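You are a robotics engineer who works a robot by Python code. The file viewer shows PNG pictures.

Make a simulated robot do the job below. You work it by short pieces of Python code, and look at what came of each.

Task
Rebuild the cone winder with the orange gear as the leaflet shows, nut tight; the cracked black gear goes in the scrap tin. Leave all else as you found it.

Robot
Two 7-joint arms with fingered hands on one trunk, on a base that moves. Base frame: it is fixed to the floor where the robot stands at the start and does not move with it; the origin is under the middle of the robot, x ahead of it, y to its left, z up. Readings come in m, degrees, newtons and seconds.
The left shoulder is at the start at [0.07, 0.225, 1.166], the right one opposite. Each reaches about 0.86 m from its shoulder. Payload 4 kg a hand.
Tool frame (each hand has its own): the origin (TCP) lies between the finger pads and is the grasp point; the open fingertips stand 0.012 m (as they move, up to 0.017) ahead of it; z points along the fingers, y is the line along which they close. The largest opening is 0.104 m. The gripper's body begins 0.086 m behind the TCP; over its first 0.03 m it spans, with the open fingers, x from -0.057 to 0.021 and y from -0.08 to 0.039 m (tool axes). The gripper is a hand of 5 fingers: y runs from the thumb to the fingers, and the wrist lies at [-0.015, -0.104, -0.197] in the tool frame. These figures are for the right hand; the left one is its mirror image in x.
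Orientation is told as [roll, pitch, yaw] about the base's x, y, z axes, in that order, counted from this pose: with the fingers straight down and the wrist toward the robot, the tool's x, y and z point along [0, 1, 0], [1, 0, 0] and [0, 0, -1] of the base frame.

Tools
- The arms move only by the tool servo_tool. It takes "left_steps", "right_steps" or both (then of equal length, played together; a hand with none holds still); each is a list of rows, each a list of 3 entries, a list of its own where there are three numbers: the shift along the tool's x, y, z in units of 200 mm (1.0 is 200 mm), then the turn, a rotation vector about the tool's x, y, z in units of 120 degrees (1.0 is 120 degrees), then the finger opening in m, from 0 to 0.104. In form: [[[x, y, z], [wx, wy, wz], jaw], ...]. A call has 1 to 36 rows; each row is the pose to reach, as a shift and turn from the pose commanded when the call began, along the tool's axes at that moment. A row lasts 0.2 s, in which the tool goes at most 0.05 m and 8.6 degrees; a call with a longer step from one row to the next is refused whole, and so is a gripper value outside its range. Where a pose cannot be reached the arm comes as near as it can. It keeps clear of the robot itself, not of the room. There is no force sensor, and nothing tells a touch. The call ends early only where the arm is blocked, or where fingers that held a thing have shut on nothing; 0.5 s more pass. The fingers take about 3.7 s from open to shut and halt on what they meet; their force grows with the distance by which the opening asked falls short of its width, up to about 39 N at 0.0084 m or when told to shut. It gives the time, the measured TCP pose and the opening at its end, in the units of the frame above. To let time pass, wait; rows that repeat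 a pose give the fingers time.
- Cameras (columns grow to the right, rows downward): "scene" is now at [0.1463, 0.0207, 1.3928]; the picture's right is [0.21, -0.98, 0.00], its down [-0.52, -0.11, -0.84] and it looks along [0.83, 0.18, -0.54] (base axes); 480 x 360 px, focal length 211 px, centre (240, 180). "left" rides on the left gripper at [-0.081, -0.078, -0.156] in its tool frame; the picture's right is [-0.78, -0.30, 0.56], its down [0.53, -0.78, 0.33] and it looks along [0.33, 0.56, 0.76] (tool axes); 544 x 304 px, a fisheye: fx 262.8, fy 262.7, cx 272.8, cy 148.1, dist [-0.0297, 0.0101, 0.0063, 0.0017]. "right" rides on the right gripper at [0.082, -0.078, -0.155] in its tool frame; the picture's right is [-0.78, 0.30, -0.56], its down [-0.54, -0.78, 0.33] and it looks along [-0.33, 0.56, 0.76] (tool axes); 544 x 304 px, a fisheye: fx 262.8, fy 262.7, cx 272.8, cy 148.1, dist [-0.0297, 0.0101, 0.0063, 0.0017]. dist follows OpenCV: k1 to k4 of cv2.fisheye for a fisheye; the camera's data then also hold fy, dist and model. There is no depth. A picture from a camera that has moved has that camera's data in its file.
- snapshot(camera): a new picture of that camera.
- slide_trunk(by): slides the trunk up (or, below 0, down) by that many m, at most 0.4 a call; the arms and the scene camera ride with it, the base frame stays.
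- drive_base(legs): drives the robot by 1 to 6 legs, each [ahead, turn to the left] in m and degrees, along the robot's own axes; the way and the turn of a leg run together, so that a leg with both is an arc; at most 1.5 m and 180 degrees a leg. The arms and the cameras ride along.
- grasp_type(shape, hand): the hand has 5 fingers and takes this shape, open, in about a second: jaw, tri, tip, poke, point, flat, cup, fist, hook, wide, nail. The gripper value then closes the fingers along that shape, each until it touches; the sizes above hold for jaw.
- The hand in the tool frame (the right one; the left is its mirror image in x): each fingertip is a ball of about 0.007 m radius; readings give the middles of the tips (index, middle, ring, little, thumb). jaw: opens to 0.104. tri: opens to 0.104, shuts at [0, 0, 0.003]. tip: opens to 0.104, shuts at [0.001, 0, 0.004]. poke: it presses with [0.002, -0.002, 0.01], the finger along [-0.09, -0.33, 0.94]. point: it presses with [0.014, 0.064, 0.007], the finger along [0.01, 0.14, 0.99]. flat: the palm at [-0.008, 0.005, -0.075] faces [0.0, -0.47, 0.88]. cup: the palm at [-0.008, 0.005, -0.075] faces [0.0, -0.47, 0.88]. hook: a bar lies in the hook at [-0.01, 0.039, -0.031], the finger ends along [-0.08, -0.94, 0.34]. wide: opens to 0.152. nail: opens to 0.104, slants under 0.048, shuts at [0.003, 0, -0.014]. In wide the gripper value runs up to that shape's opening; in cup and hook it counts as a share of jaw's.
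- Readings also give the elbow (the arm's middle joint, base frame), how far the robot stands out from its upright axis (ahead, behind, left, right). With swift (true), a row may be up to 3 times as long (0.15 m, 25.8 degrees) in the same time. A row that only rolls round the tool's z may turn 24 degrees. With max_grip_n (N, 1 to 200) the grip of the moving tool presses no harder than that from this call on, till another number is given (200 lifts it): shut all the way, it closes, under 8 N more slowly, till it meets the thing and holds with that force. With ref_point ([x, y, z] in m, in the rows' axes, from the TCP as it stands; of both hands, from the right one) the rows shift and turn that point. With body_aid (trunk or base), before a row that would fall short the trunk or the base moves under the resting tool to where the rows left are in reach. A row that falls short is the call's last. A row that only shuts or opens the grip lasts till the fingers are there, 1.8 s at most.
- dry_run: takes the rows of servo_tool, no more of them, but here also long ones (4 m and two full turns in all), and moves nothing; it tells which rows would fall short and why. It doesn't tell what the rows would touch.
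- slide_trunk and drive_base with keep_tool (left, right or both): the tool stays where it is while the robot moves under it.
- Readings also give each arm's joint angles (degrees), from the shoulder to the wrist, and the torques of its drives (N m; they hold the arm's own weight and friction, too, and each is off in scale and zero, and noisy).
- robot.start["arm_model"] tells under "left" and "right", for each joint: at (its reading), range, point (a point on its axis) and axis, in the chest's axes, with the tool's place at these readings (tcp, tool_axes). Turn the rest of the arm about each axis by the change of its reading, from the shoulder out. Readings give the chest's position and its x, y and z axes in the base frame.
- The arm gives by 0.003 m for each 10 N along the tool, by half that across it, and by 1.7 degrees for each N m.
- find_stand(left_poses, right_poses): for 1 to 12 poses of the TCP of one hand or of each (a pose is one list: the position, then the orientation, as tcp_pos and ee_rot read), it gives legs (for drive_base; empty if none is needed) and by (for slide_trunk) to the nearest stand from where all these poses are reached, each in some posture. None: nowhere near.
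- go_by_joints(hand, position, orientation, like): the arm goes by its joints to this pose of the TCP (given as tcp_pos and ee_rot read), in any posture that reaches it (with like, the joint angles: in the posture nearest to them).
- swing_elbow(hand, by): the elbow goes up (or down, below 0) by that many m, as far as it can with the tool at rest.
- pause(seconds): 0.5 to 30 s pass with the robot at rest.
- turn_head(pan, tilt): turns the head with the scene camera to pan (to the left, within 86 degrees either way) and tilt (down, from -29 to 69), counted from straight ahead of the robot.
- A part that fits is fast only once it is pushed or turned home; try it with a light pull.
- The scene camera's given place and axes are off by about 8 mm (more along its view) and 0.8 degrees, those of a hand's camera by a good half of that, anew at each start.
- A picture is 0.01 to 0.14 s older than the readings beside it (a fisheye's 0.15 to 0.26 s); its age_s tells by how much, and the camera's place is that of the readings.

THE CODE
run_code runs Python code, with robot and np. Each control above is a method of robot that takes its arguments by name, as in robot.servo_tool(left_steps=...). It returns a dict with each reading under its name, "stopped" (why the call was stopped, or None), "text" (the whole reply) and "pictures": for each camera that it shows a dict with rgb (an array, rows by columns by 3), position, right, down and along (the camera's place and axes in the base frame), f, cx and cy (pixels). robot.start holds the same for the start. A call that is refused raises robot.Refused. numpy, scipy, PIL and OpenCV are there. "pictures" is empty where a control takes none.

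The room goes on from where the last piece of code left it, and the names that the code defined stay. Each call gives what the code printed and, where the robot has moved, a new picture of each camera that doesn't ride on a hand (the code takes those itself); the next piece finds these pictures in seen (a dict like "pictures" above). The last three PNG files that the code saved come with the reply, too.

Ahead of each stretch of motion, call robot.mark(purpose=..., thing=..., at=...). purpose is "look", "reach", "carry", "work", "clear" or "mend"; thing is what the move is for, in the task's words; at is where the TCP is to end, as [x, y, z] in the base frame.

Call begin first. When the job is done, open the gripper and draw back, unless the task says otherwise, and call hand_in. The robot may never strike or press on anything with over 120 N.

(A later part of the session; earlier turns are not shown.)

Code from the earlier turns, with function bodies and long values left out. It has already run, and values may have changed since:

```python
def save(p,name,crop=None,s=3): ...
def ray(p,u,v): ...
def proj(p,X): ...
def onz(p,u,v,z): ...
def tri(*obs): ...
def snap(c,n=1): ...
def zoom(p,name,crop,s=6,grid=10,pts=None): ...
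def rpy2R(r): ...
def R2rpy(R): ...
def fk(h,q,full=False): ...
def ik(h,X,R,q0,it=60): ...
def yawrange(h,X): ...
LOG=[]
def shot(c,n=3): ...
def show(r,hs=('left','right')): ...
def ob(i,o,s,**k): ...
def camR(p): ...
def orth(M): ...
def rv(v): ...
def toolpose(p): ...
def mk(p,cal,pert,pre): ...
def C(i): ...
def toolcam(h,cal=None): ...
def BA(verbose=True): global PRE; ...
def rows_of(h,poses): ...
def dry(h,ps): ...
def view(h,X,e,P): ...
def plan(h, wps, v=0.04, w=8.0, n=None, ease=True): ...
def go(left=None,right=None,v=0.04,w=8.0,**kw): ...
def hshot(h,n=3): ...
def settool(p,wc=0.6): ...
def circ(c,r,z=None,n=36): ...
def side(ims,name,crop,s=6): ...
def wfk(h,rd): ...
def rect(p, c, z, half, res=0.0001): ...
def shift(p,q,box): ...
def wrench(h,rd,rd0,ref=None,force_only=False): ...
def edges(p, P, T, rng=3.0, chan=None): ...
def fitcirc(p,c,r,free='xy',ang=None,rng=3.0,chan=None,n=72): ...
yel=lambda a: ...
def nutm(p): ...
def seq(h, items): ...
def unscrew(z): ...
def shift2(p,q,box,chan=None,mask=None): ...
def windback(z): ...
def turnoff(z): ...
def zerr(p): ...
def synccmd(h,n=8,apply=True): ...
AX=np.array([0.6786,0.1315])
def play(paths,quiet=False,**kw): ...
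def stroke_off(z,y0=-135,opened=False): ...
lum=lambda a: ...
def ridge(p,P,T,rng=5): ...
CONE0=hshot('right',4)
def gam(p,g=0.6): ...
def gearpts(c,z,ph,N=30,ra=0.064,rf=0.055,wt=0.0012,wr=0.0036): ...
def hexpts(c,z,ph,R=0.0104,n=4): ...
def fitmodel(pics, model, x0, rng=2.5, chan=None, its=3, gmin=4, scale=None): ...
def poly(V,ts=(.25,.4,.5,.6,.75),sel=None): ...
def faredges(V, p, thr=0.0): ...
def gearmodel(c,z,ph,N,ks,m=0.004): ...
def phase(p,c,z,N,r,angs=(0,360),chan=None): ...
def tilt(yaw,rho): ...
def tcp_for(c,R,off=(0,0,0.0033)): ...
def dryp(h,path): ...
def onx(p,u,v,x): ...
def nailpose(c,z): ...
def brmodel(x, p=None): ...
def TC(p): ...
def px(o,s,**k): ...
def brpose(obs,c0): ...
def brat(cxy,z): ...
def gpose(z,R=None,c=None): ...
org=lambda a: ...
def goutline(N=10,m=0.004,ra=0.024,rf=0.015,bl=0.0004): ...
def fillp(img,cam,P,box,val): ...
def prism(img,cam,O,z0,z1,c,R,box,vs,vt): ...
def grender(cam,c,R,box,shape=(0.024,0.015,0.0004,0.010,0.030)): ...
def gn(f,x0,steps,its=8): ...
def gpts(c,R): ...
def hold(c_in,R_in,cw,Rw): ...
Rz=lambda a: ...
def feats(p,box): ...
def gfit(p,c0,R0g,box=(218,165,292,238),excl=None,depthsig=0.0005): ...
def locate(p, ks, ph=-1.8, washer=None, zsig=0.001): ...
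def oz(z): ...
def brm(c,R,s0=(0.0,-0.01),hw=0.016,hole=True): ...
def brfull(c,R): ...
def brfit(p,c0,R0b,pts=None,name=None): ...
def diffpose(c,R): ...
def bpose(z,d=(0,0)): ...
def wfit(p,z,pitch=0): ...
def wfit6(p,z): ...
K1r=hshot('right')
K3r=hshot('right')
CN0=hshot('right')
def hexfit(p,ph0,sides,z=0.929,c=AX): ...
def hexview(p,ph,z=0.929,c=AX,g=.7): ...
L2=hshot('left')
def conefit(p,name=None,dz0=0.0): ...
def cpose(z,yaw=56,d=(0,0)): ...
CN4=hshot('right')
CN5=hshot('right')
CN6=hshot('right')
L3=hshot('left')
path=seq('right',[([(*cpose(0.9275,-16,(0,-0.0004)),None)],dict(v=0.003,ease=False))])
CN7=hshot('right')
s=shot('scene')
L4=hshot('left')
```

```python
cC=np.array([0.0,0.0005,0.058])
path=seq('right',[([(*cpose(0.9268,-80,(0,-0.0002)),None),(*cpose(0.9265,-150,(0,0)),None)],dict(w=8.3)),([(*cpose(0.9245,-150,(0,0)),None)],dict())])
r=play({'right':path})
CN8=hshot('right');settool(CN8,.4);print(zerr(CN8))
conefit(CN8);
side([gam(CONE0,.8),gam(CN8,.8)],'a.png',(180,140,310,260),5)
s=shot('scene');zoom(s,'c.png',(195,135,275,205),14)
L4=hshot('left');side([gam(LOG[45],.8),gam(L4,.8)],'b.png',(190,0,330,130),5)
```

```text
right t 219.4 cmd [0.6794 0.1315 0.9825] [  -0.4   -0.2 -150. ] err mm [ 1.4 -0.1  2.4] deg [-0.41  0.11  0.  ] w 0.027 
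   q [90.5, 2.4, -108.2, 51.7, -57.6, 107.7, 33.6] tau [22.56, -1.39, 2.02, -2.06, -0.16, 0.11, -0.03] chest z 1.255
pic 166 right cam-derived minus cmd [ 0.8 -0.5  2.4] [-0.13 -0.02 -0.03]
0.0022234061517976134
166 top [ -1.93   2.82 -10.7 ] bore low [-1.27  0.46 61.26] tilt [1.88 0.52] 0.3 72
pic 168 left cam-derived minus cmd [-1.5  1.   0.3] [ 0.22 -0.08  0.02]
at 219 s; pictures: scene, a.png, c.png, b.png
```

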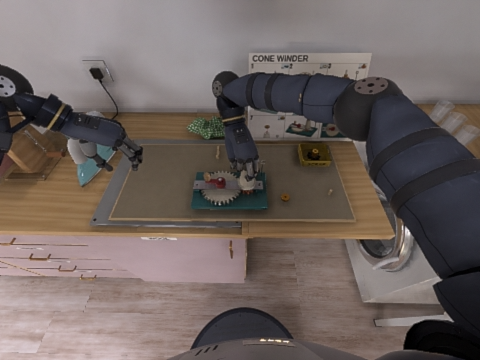

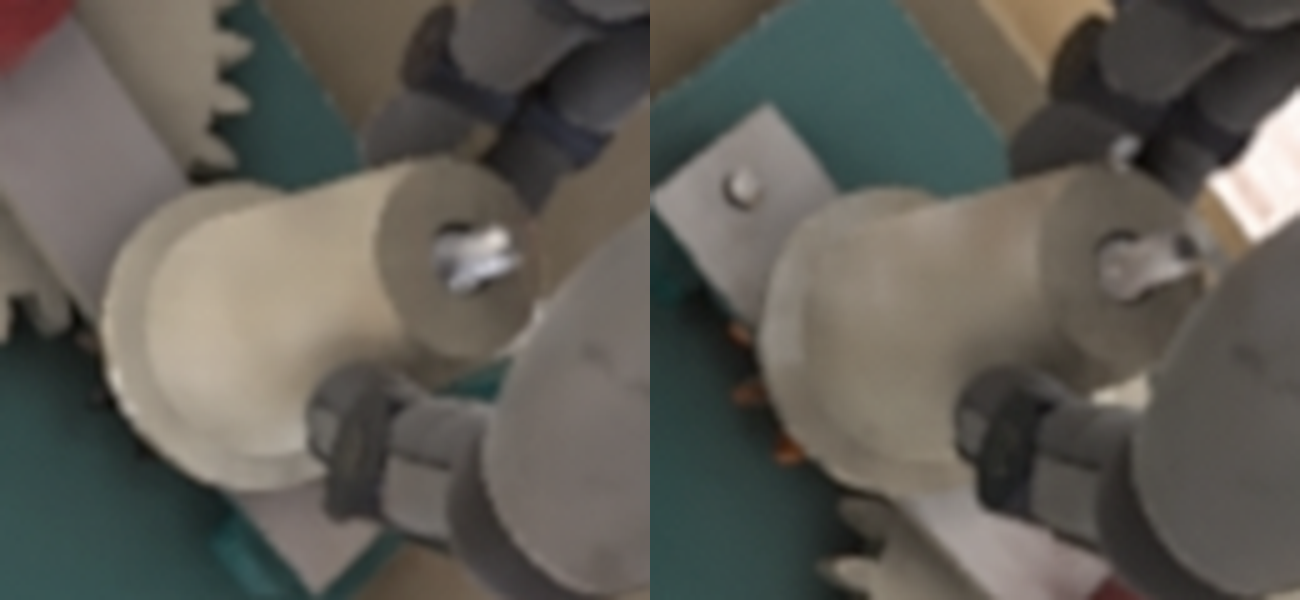

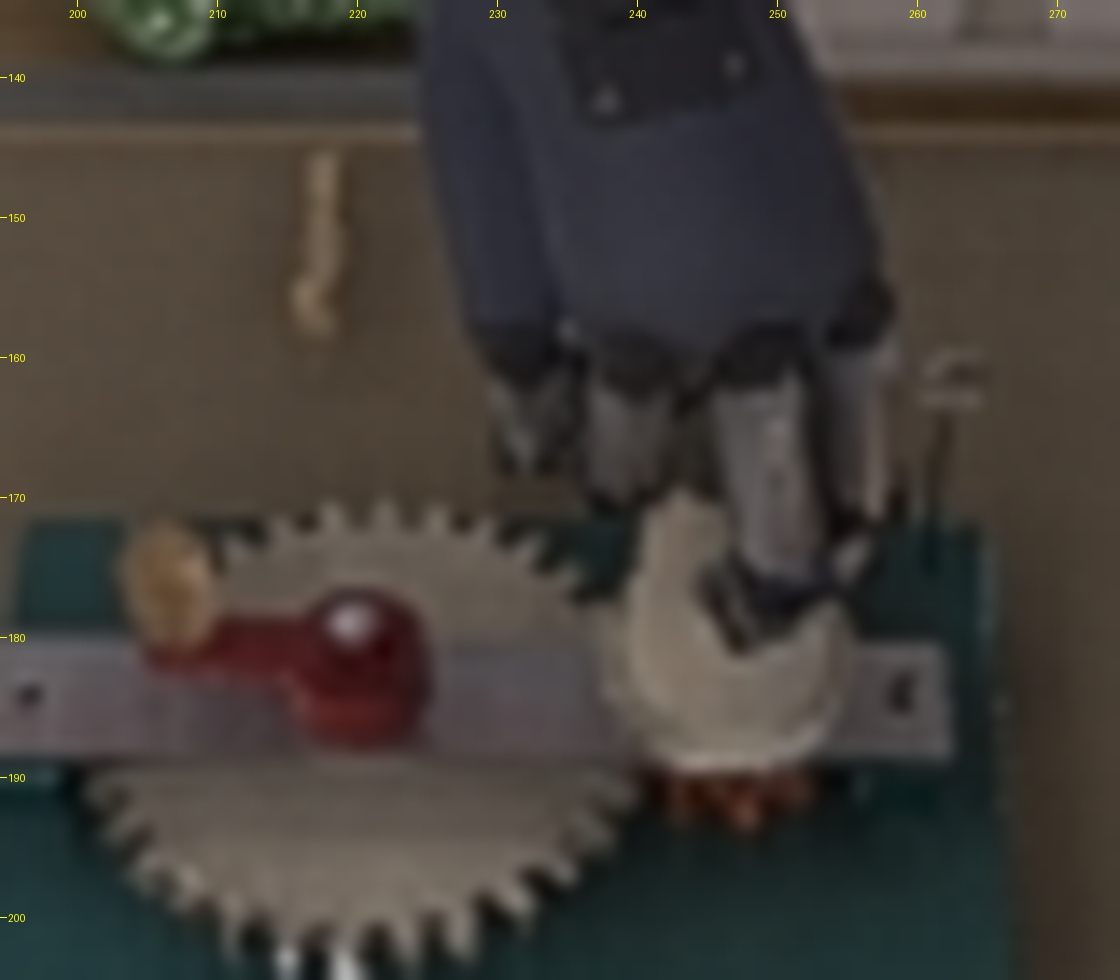

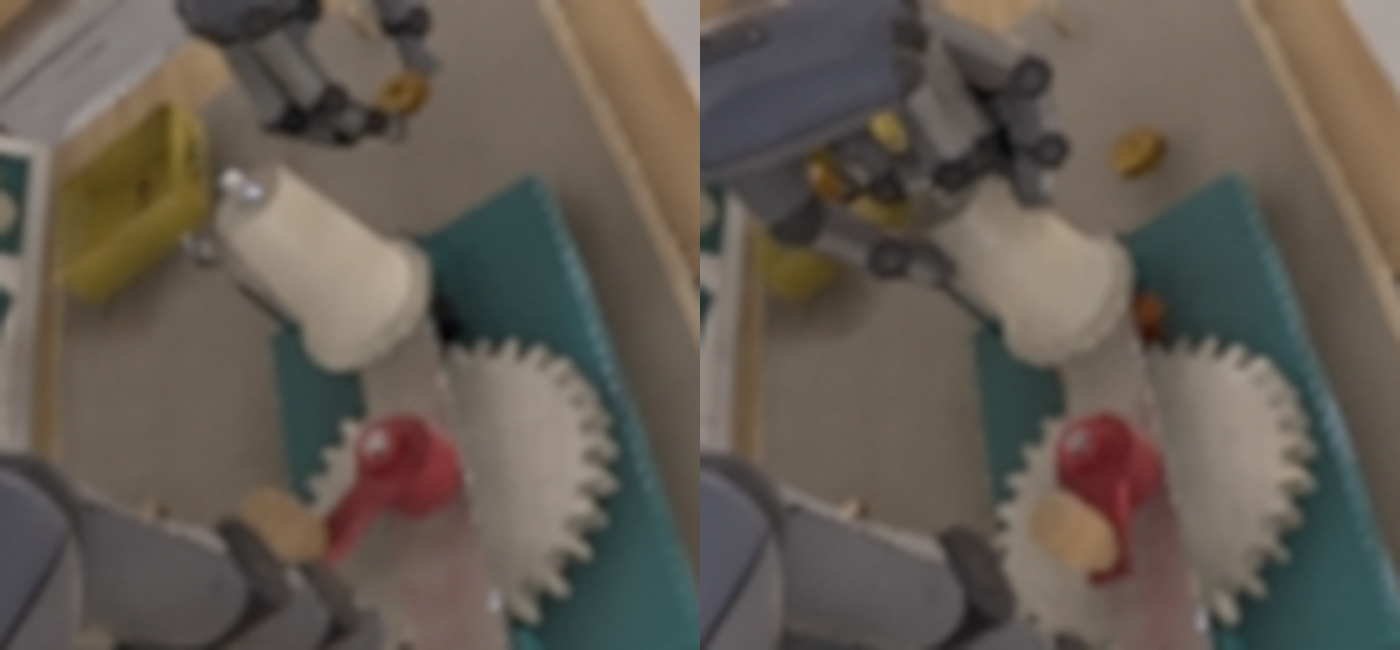

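```python
side([gam(LOG[i],.8) for i in (25,42,43)],'a.png',(220,150,300,245),6)
side([gam(LOG[i],.8) for i in (44,46,47)],'b.png',(220,150,300,245),6)
side([gam(LOG[i],.8) for i in (14,22,21)],'c.png',(200,150,300,245),5)
for i in (25,42,43,44,46,47): print(i,LOG[i]['rd']['right_fingertips'],LOG[i]['rd']['right_width'])
```

```text
25 [[0.0076, 0.0156, 0.0032], [-0.0088, 0.0149, 0.0029], [-0.0263, -0.0042, -0.0656], [-0.0363, -0.0052, -0.0697], [0.0001, -0.0169, 0.0028]] 0.0195
42 [[0.0078, 0.0175, 0.0035], [-0.0092, 0.0174, 0.0044], [-0.0258, -0.0047, -0.0644], [-0.0368, -0.0062, -0.07], [0.0001, -0.0171, 0.0018]] 0.0212
43 [[0.0089, 0.0176, 0.0027], [-0.0093, 0.0167, 0.0035], [-0.025, -0.004, -0.0646], [-0.0367, -0.0053, -0.0707], [0.0001, -0.0171, 0.0018]] 0.0235
44 [[0.0092, 0.0169, 0.0035], [-0.0091, 0.016, 0.0043], [-0.025, -0.004, -0.0646], [-0.0367, -0.0053, -0.0707], [-0.0002, -0.0176, 0.0026]] 0.0192
46 [[0.0081, 0.0168, 0.0044], [-0.0081, 0.0161, 0.0036], [-0.025, -0.004, -0.0646], [-0.0367, -0.0053, -0.0707], [-0.0001, -0.0178, 0.0026]] 0.0197
47 [[0.0081, 0.0318, 0.0047], [-0.0094, 0.033, 0.0025], [-0.0253, -0.0072, -0.056], [-0.0354, -0.0084, -0.0624], [-0.0009, -0.0293, 0.0019]] 0.0502
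at 219 s; pictures: a.png, b.png, c.png
```

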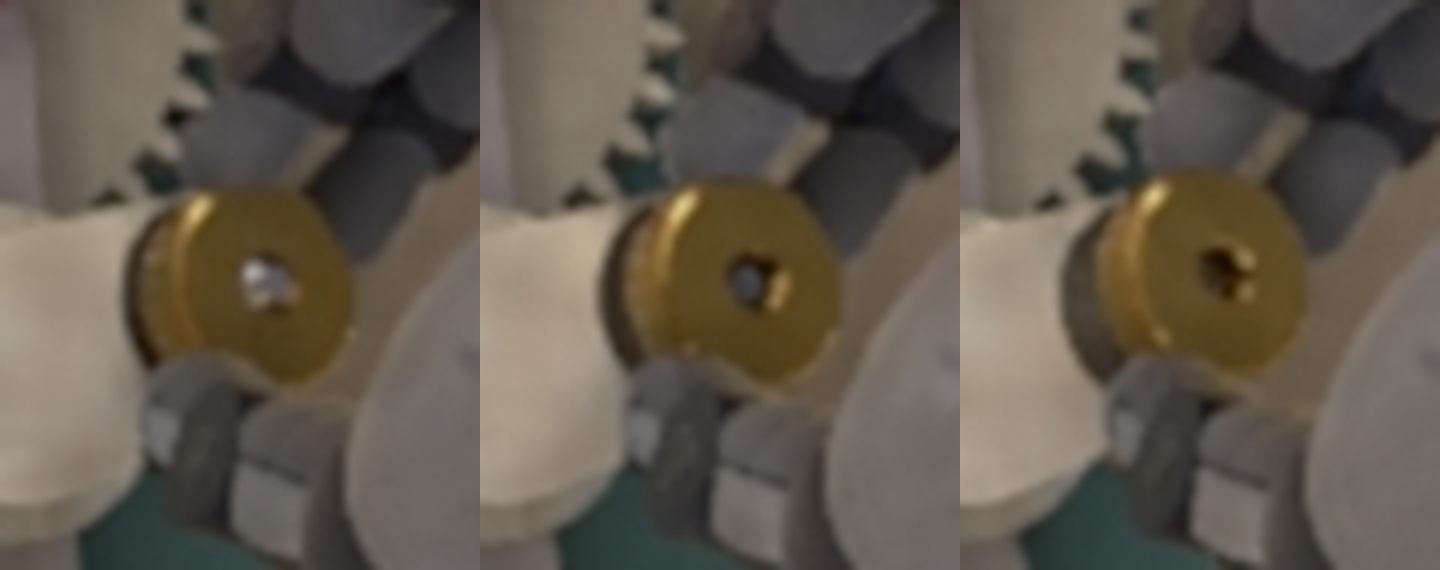

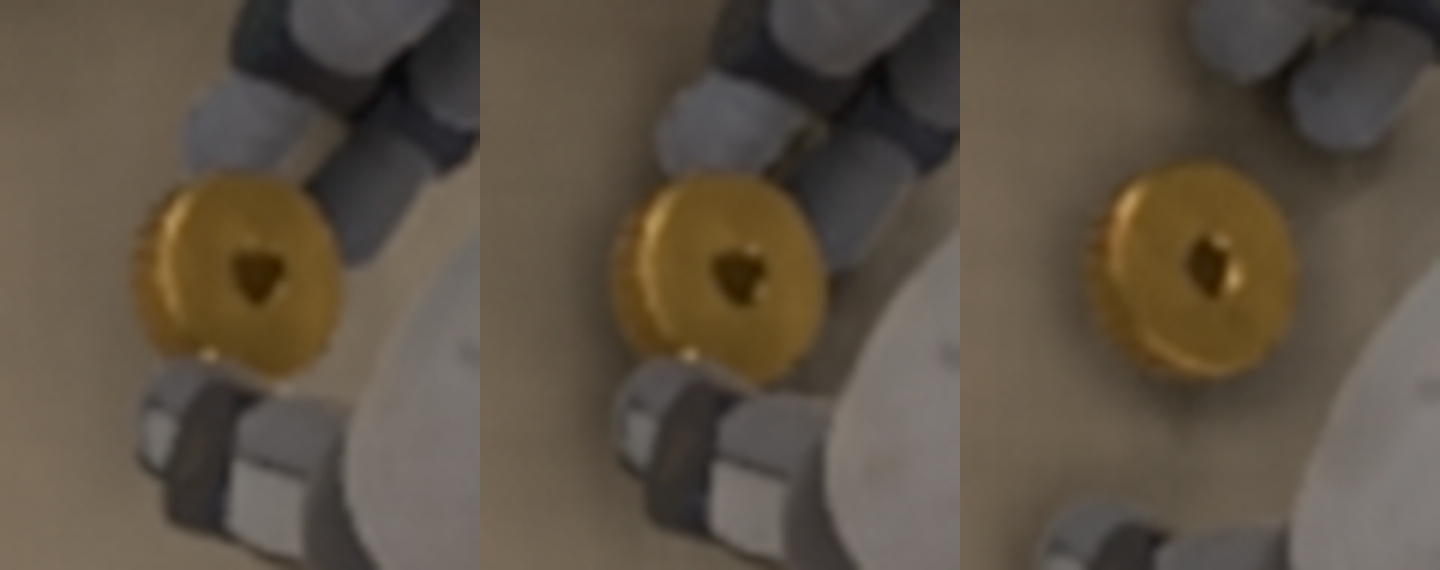

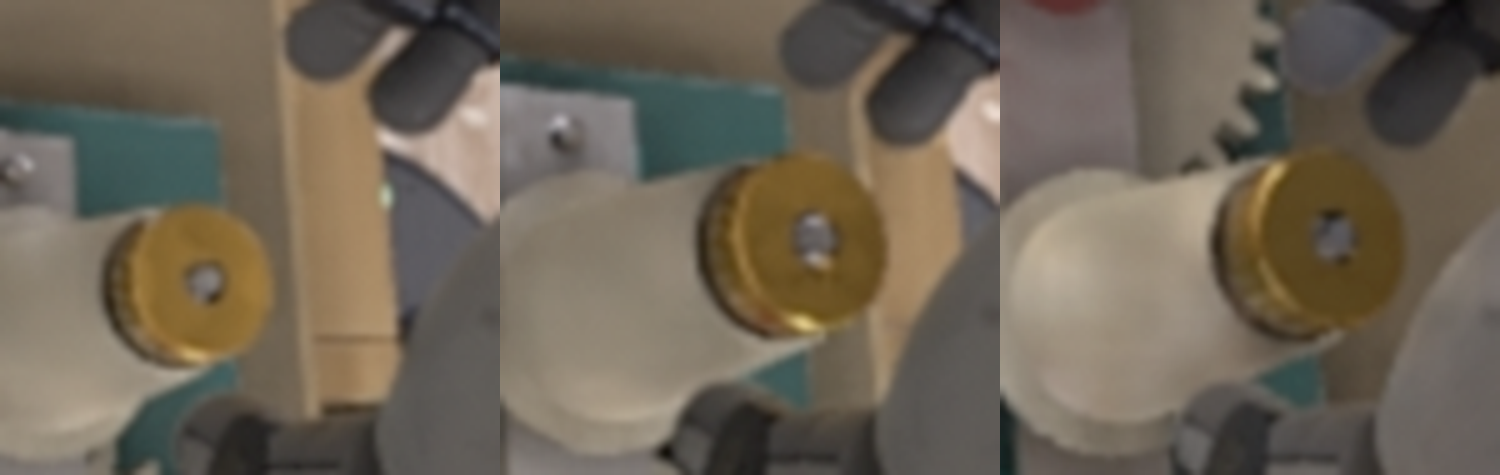

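```python
for i in (47,59): settool(LOG[i],.4)
settool(CN0,.4)
zs=0.8895
est=[]
for p in (LOG[47],LOG[59],K3r,K1r,CN0):
    v,e=fitcirc(C(p),[0.669,0.002,zs],0.0125,'xyr',rng=4.0,chan=lambda a:a[...,0]-a[...,2]);est.append(v);print(p['id'],v,e)
print(onz(C(LOG[47]),220+(1217-960)/6-.5,150+267/6-.5,zs))
NP_=np.mean(est,0)[:2]
robot.mark(purpose='clear',thing='cone',at=[AX[0],AX[1],1.036])
r=play({'right':seq('right',[([([AX[0],AX[1],0.986],-150,0.046)],dict()),([([AX[0],AX[1],1.036],-125,None)],dict(v=0.016,ease=False))])},quiet=True)
robot.mark(purpose='reach',thing='nut',at=[0.669,0.001,0.892])
r=go(right=[([0.673,0.06,1.03],-75,None),([0.669,0.006,0.965],-22,0.042),([0.669,0.001,0.902],10,0.042)],v=0.018,w=8.3)
N0=hshot('right');settool(N0,.4);L5=hshot('left')
side([gam(LOG[47],.8),gam(N0,.8)],'a.png',(220,150,300,245),6)
side([gam(LOG[45],.8),gam(L5,.8)],'b.png',(215,10,295,90),8)
print('cone',shift2(LOG[45],L5,(245,62,262,80)),shift2(LOG[45],L5,(240,30,262,45)),'crank hub',shift2(LOG[45],L5,(268,80,286,95)),'base',shift2(LOG[45],L5,(288,32,306,50)))
```

```text
47 [0.6689 0.0031 0.8895 0.0135] 0.2
59 [0.6719 0.0062 0.8895 0.0133] 0.1
147 [0.6714 0.0064 0.8895 0.0133] 0.11
143 [0.6719 0.0062 0.8895 0.0134] 0.11
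148 [0.6722 0.0064 0.8895 0.0135] 0.11
[0.6706 0.0028 0.8895]
right t 225.2 cmd [0.669 0.001 0.902] [ 0.  0. 10.] err mm [ 0.4 -2.  -0.1] deg [-0.26 -0.25  0.2 ] w 0.0418 
   q [95.1, 43.2, -128.6, 123.4, -149.5, 65.2, -71.2] tau [18.87, -0.8, 3.13, -0.55, -1.33, 0.41, 0.09] chest z 1.2526
pic 169 right cam-derived minus cmd [ 0.3 -2.  -1.7] [-0.17 -0.18  0.17]
pic 170 left cam-derived minus cmd [-1.1  1.1  0.2] [ 0.21 -0.07  0.02]
cone [ 0.36 -0.25  1.  ] [-1.17 -1.82  0.91] crank hub [1.05 0.07 0.97] base [-0.01  0.28  0.95]
at 225 s; pictures: scene, a.png, b.png
```

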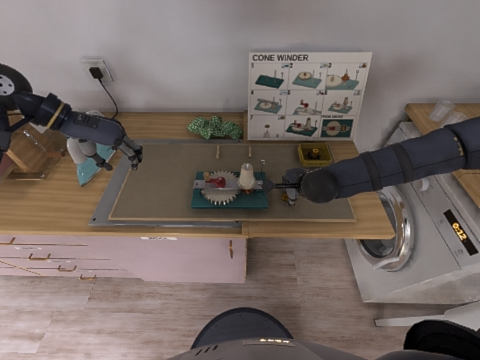

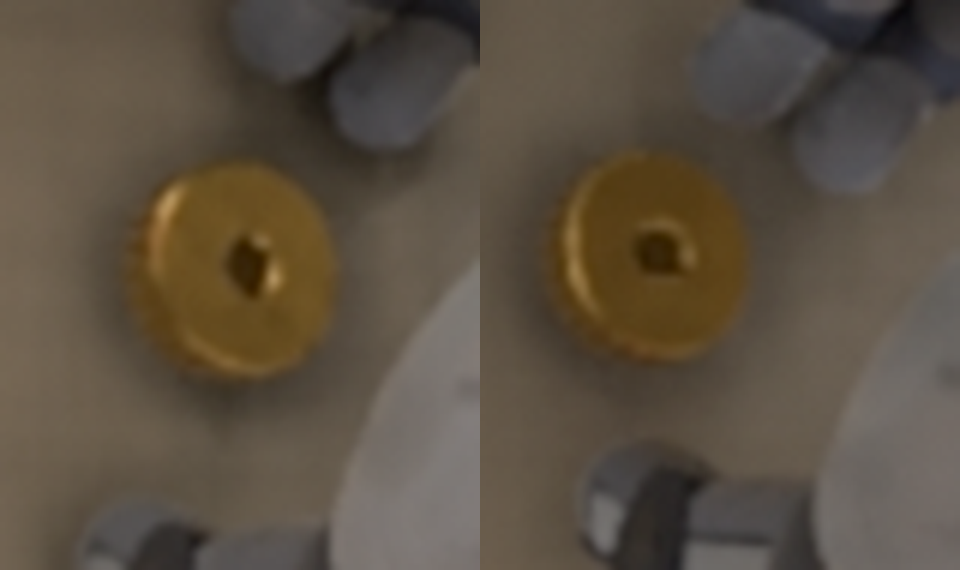

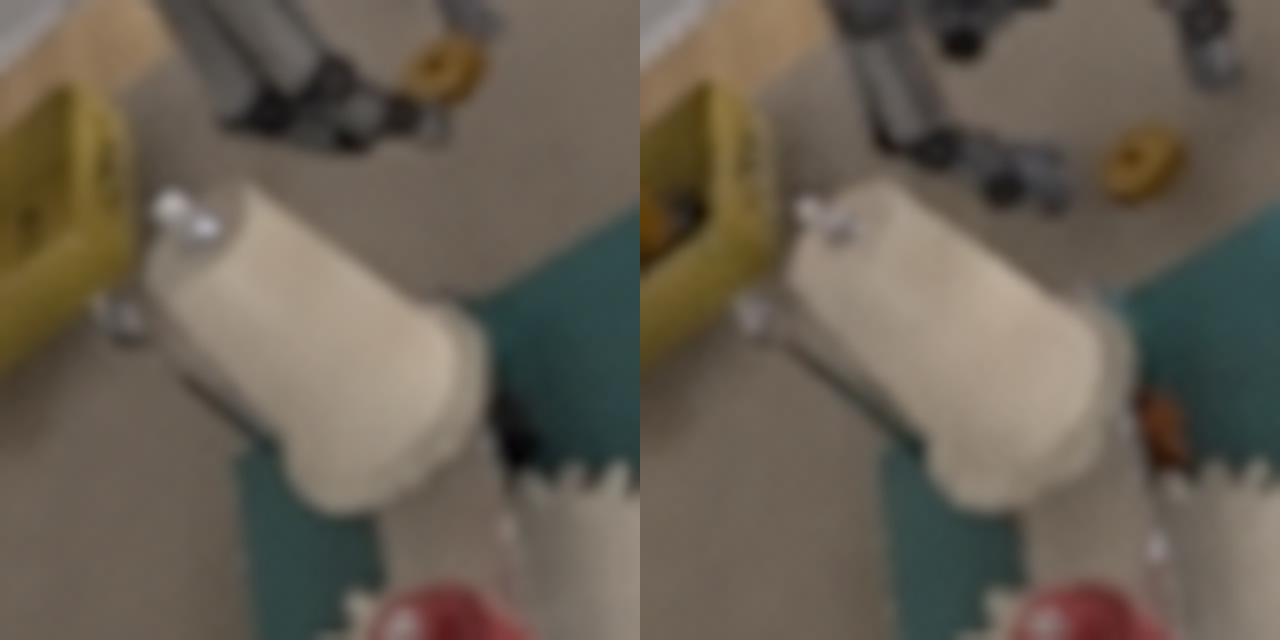

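```python
br=lambda a:a[...,0]-a[...,2]
def nutmodel(c,R,cam,r=0.014,h=0.008,ch=0.0008):
    # outline: far half of the top rim, near half of the bottom rim (c = middle of the top face, R z = down)
    o=R.T@(np.array(cam['position'])-c);a0=np.arctan2(o[1],o[0]);P=[];T=[]
    for zz,ang in ((ch,np.arange(95,266,7)),(h-ch,np.arange(-75,76,7))):
        a=a0+np.radians(ang);P.append(np.c_[r*np.cos(a),r*np.sin(a),0*a+zz]);T.append(np.c_[-np.sin(a),np.cos(a),0*a])
    return c+np.vstack(P)@R.T,np.vstack(T)@R.T
RD=rpy2R([0,0,0])
x,e,n=fitmodel([C(p) for p in (N0,CN0,K3r)],lambda x,q:nutmodel(x[:3],RD,q,x[3],x[4]),[0.672,0.006,0.889,0.0135,0.008],rng=3,chan=br,gmin=2,its=5);print(x,e,n)
for p in (N0,CN0,K3r,LOG[47]):
    y,e,n=fitmodel([C(p)],lambda y,q:nutmodel(np.r_[y[:2],0.889],RD,q,y[2],y[3]),[x[0],x[1],0.0135,0.008],rng=4,chan=br,gmin=2,its=5);print(p['id'],y,e,n)
zoom(C(N0),'a.png',(220,160,285,225),14,5,nutmodel(x[:3],RD,C(N0),x[3],x[4])[0])
print(N0['tool'][0], onz(C(N0),249.8,191.2,0.889))
```

```text
[0.672  0.0065 0.8903 0.0134 0.0023] 0.21 140
169 [0.6725 0.0062 0.0137 0.0015] 0.19 46
148 [0.6728 0.0068 0.0133 0.0032] 0.11 47
147 [0.6719 0.0065 0.0133 0.0027] 0.1 47
47 [0.6699 0.0032 0.0136 0.0021] 0.22 43
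[ 0.6692 -0.0002  0.9015] [0.6729 0.0063 0.889 ]
at 225 s; pictures: a.png
```

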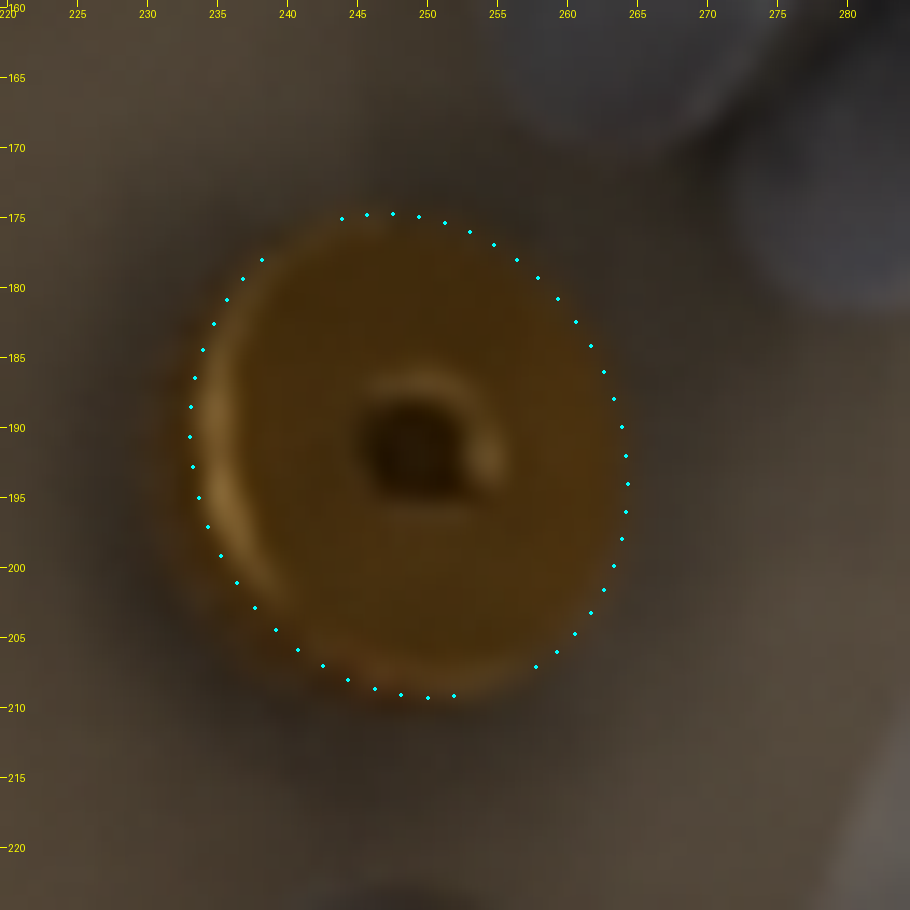

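```python
print(LOG[46]['cmd'][0],LOG[47]['cmd'][0],onz(TC(LOG[46]),262.8,195.2,0.003))
robot.mark(purpose='reach',thing='nut',at=[0.6712,0.007,0.892])
r=go(right=[([0.6711,0.0065,0.897],10,0.038),([0.6712,0.0070,0.8918],10,0.038)],v=0.004)
N1=hshot('right');settool(N1,.4);print(zerr(N1),r['right_fingertips'])
side([gam(LOG[46],.8),gam(N1,.8)],'a.png',(220,150,300,245),6)
```

```text
[0.668  0.     0.8893] [0.668  0.     0.8893] [-0.0012  0.0029  0.003 ]
right t 226.4 cmd [0.6712 0.007  0.8918] [ 0.  0. 10.] err mm [ 0.2 -0.6  1.4] deg [-0.16 -0.23  0.1 ] w 0.0382 
   q [90.5, 43.0, -124.5, 121.3, -150.3, 66.3, -72.9] tau [17.87, -1.29, 2.78, -0.58, -0.94, 0.27, 0.0] chest z 1.2537
pic 171 right cam-derived minus cmd [ 0.4 -0.1  0.4] [-0.02 -0.14  0.04]
0.0008389361587388677 [[0.0089, 0.0254, 0.0027], [-0.0096, 0.0258, 0.0042], [-0.0252, -0.0068, -0.0559], [-0.0361, -0.0082, -0.0623], [0.0015, -0.0264, 0.0033]]
at 226 s; pictures: scene, a.png
```

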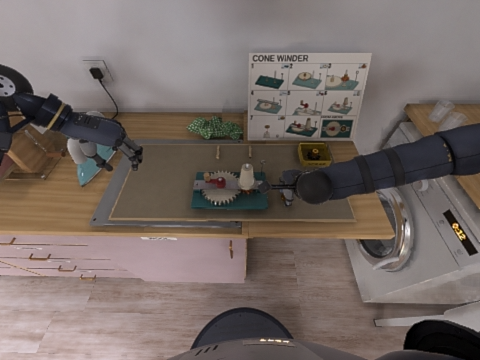

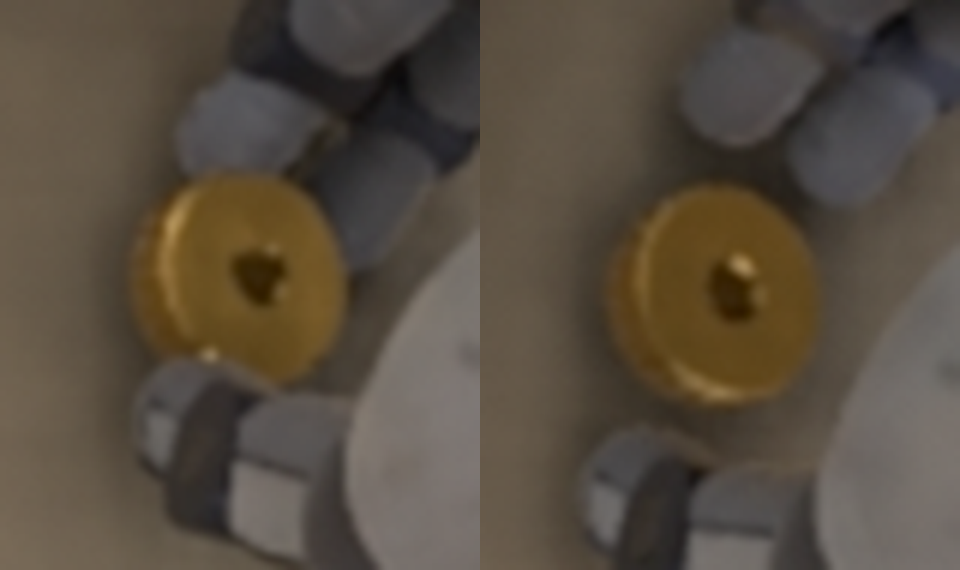

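```python
path=seq('right',[([([0.6707,0.0069,0.8908],10,0.038)],dict()),([(None,None,0.017)],dict())])
r=play({'right':path},max_grip_n=10)
N2=hshot('right');print(zerr(N2),r['right_fingertips'])
side([gam(LOG[46],.8),gam(N2,.8)],'a.png',(220,150,300,245),6)
```

```text
right t 227.7 cmd [0.6707 0.0069 0.8908] [ 0.  0. 10.] err mm [ 0.8 -0.2  1.9] deg [-0.03 -0.41 -0.  ] w 0.0222 
   q [90.3, 43.0, -124.5, 121.3, -150.8, 66.5, -72.6] tau [16.49, -1.01, 2.31, -0.03, -0.79, 0.36, 0.04] chest z 1.2536
pic 172 right cam-derived minus cmd [ 1.5 -1.   2.2] [ 0.08 -0.38  0.12]
0.0016808886944644774 [[0.0076, 0.0175, 0.0037], [-0.0092, 0.018, 0.0023], [-0.0251, -0.007, -0.0608], [-0.0361, -0.0083, -0.0669], [0.0002, -0.0154, 0.0026]]
at 228 s; pictures: scene, a.png
```

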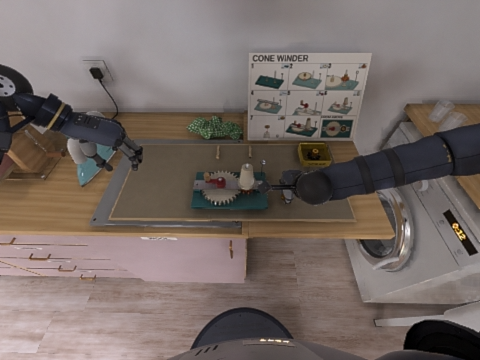

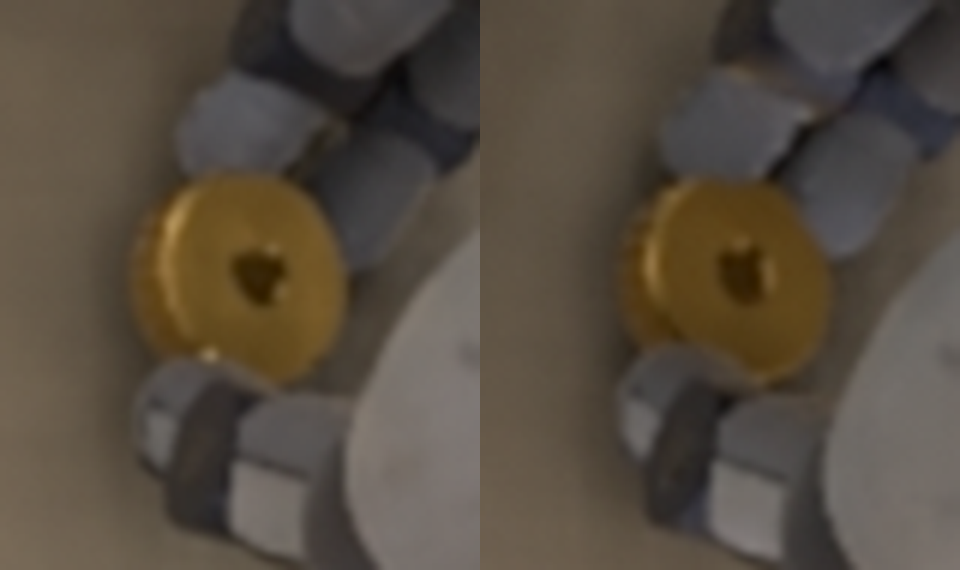

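```python
robot.mark(purpose='carry',thing='nut',at=[AX[0],AX[1],1.016])
r=go(right=[([0.6707,0.0069,0.902],10,None)],v=0.005)
N3=hshot('right');print(zerr(N3),r['right_fingertips']);L6=hshot('left')
side([gam(LOG[44],.8),gam(N2,.8),gam(N3,.8)],'a.png',(220,150,300,245),6)
side([gam(LOG[45],.8),gam(L6,.8)],'b.png',(250,5,295,45),14)
```

```text
right t 228.8 cmd [0.6707 0.0069 0.902 ] [ 0.  0. 10.] err mm [ 0.2  0.4 -1.5] deg [-0.1  -0.02  0.1 ] w 0.022 
   q [91.6, 43.5, -124.1, 122.3, -148.9, 66.8, -73.6] tau [20.0, -0.57, 3.52, -0.12, -1.17, 0.34, 0.02] chest z 1.2547
pic 173 right cam-derived minus cmd [-0.3 -0.8 -0.6] [-0.05  0.06 -0.04]
-0.0008305356628061089 [[0.0076, 0.0175, 0.0037], [-0.0092, 0.018, 0.0023], [-0.0256, -0.0042, -0.0662], [-0.0369, -0.0059, -0.0705], [0.0002, -0.0154, 0.0026]]
pic 174 left cam-derived minus cmd [-0.6  0.1  0.6] [ 0.19 -0.09  0.05]
at 229 s; pictures: scene, a.png, b.png
```

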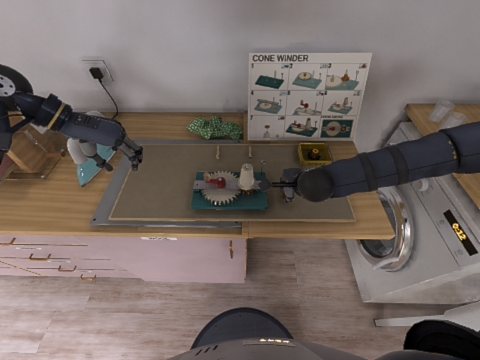

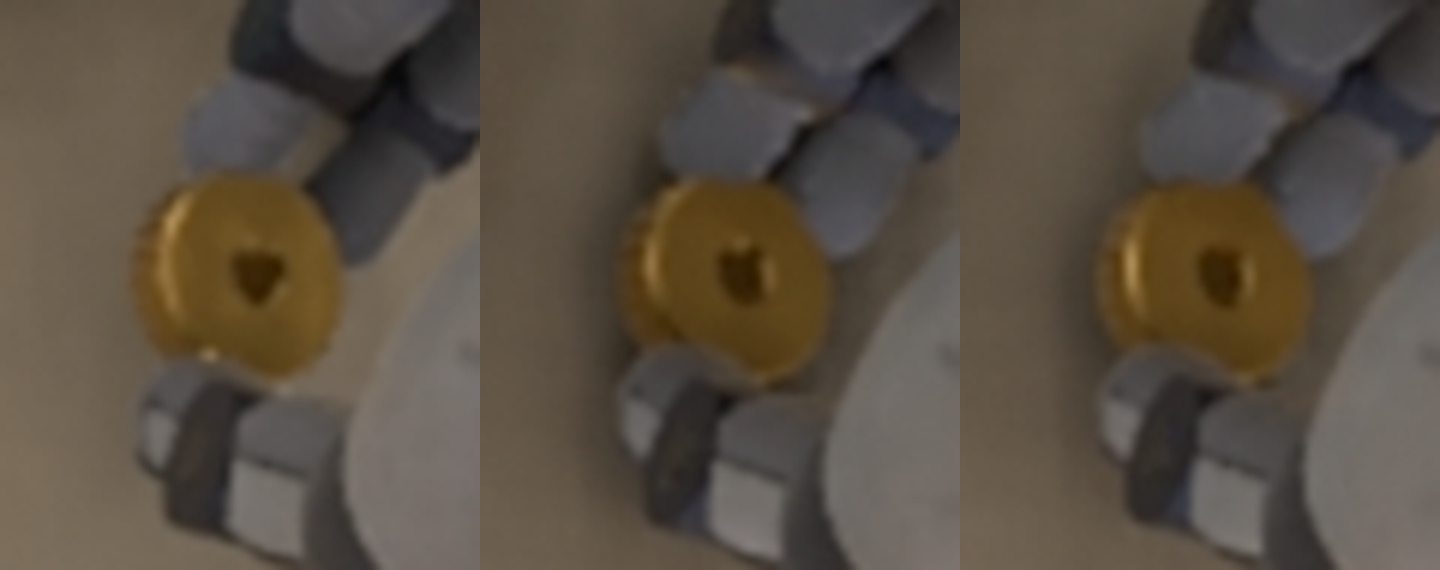

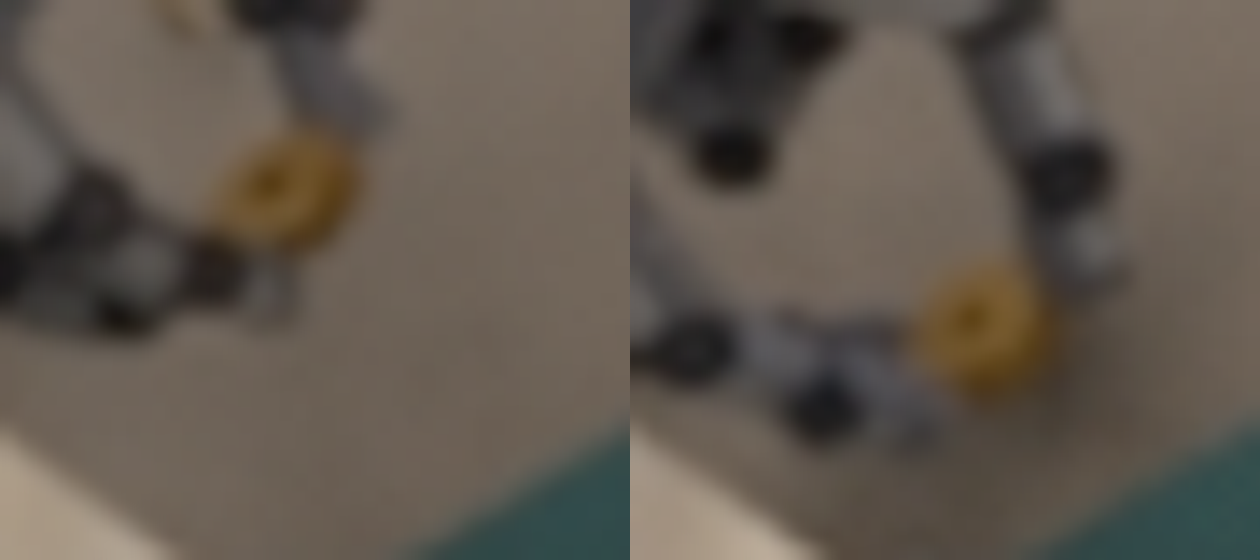

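```python
import time
time.sleep(2.0)
N4=hshot('right',5)
print(N3['rd']['clock'],N4['rd']['clock'],shift2(N2,N3,(250,185,272,208)),shift2(N3,N4,(250,185,272,208)))
def nutfit(p,name=None,x0=None,h=0.009,r=0.0135):
    cam=TC(p)
    def model(x,q):
        R=rv([x[3],x[4],0]);P=[];T=[]
        for zz,ang,rr in ((0.0008,np.r_[np.arange(50,235,6)],r),(h-0.0008,np.arange(-60,20,5),r)):
            a=np.radians(ang);P.append(np.c_[rr*np.cos(a),rr*np.sin(a),0*a+zz]);T.append(np.c_[-np.sin(a),np.cos(a),0*a])
        return x[:3]+np.vstack(P)@R.T,np.vstack(T)@R.T
    sat=lambda a:200*(a[...,0]-a[...,2])/(a.sum(2)/3+25)
    x,e,n=fitmodel([cam],model,[-0.001,0.0025,0.002,0,0] if x0 is None else x0,rng=2.5,chan=sat,its=5,gmin=2)
    print(p['id'],'top',(x[:3]*1e3).round(2),'tilt',np.degrees(x[3:]).round(1),e,n)
    if name: zoom(gam(cam,.7),name,(235,170,285,220),12,10,model(x,cam)[0])
    return x
nutfit(N1,'a.png',[-0.001,0.001,0.003,0,0]);nutfit(LOG[25],None,[-0.001,0.001,0.002,0,0]);nutfit(LOG[42]);nutfit(LOG[43]);nutfit(LOG[44]);nutfit(LOG[46],'b.png');nutfit(N2);nutfit(N3);nutfit(N4,'c.png')
```

```text
pic 175 right cam-derived minus cmd [-0.3 -0.8 -0.6] [-0.05  0.06 -0.04]
228.8 228.8 [-0.09  0.11  0.93] [0.   0.02 1.  ]
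171 top [ 0.82 -2.11 -2.79] tilt [-3.1 10.1] 0.15 41
25 top [-0.66 -1.    1.91] tilt [-22.7  -4.5] 0.15 45
42 top [-0.21 -0.27  1.52] tilt [-28.6 -12.4] 0.21 42
43 top [-4.65  5.44  7.46] tilt [-5.3  8.3] 0.3 46
44 top [-4.04  5.1   9.37] tilt [-12.    2.5] 0.2 47
46 top [-0.5   0.1  -0.86] tilt [-9.7 11.1] 0.41 45
172 top [-3.87  2.61  4.51] tilt [-4.8 10.2] 0.23 43
173 top [-5.81  7.51 12.65] tilt [  6.4 -10.7] 0.25 38
175 top [-5.49  4.6   8.93] tilt [-4.6  3.8] 0.21 41
at 229 s; pictures: a.png, b.png, c.png
```

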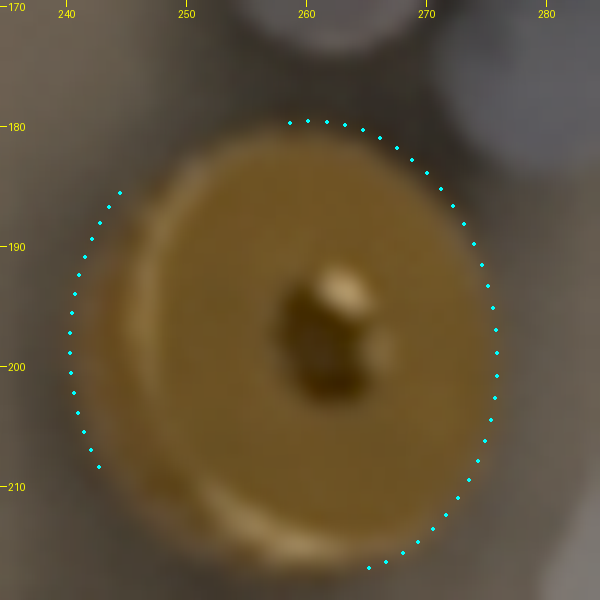

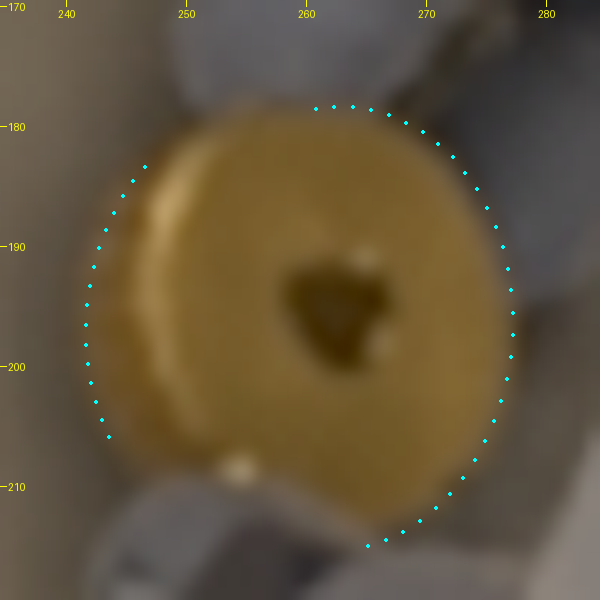

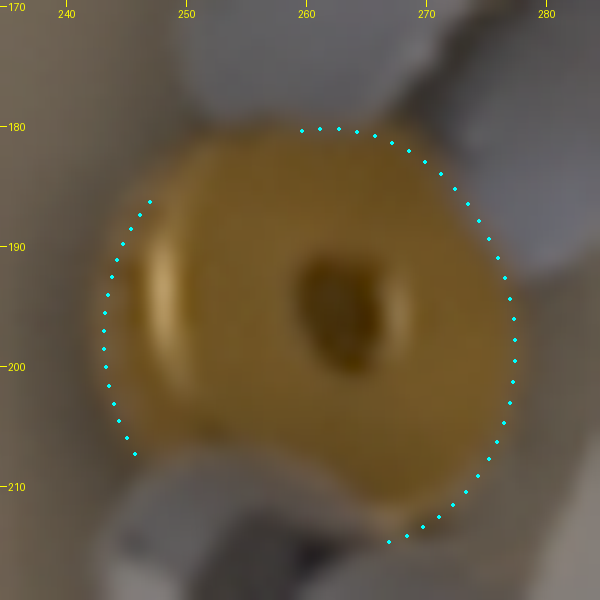

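```python
L6=hshot('left',8);S6=shot('scene',8)
side([gam(L5,.7),gam(L6,.7)],'a.png',(265,16,291,42),24)
u,v=proj(C(S6),[0.672,0.007,0.895])[0];u=int(u);v=int(v)
side([gam(LOG[167],.7),gam(S6,.7)],'b.png',(u-12,v-12,u+14,v+14),24)
print(LOG[167]['cam'])
```

```text
pic 176 left cam-derived minus cmd [-0.6  0.1  0.6] [ 0.19 -0.09  0.05]
scene
at 229 s; pictures: a.png, b.png
```

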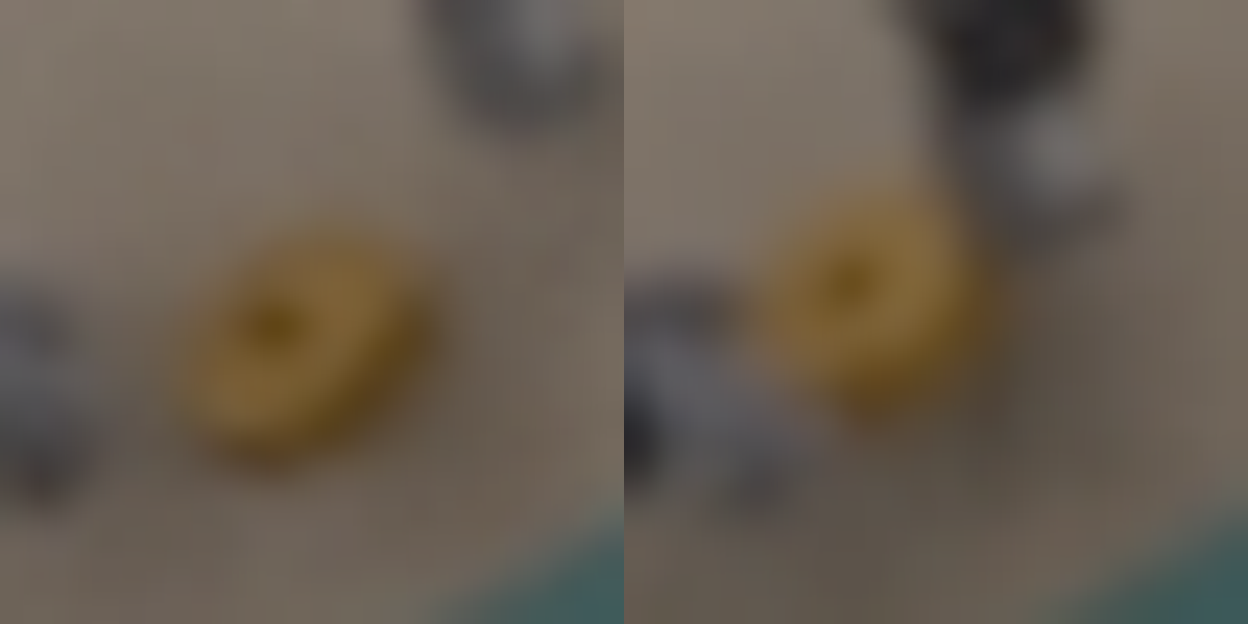

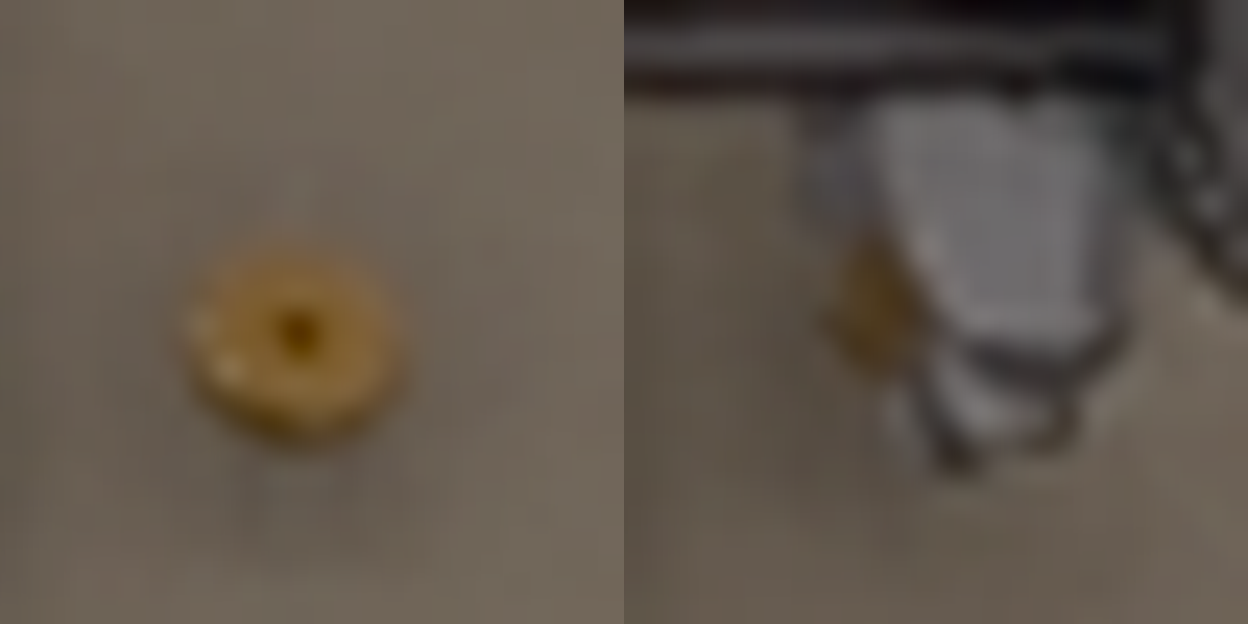

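```python
print(onz(TC(N4),263.3,195.5,0.002),onz(TC(N4),263.3,195.5,0.003))
R70=rpy2R([0,0,70]);cN=np.array([-0.0008,0.002,0])
Xh=np.r_[AX[:2],1.046]-R70@cN
path=seq('right',[([([0.671,0.010,0.96],25,None),([0.673,0.05,1.035],45,None),([0.677,0.11,1.052],64,None),(Xh,70,None)],dict(v=0.016))])
r=play({'right':path})
N5=hshot('right',5);settool(N5,.4);L7=hshot('left')
print(shift2(N4,N5,(250,185,272,208)))
zoom(gam(C(N5),.8),'a.png',(200,160,300,240),12,10,np.vstack([[AX[0],AX[1],1.011],circ([AX[0],AX[1],1.001],0.0145)]))
locate(N5,[-3,-2,-1,0,1,12,13,14,15,16,17,18,19,20],ph=-3)
side([gam(L5,.8),gam(L7,.8)],'b.png',(205,0,275,70),9)
```

```text
[-0.0011  0.0024  0.002 ] [-0.0016  0.0029  0.003 ]
right t 232.5 cmd [0.6772 0.1299 1.046 ] [ 0.  0. 70.] err mm [1.  0.9 1.1] deg [ 0.09 -0.03  0.2 ] w 0.023 
   q [113.0, 35.2, -120.9, 108.5, -88.5, 32.5, -161.3] tau [21.43, -2.07, 4.43, -2.9, -0.46, -0.57, 0.04] chest z 1.2535
pic 178 right cam-derived minus cmd [ 1.4 -0.3  1.4] [0.05 0.1  0.02]
pic 179 left cam-derived minus cmd [-0.7 -0.2  0.6] [ 0.22 -0.09  0.05]
[-0.22  0.23  0.66]
hand minus aim, mm [-0.33  1.18  0.74] gear phase -1.74 res 0.21 81
at 232 s; pictures: scene, a.png, b.png
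```

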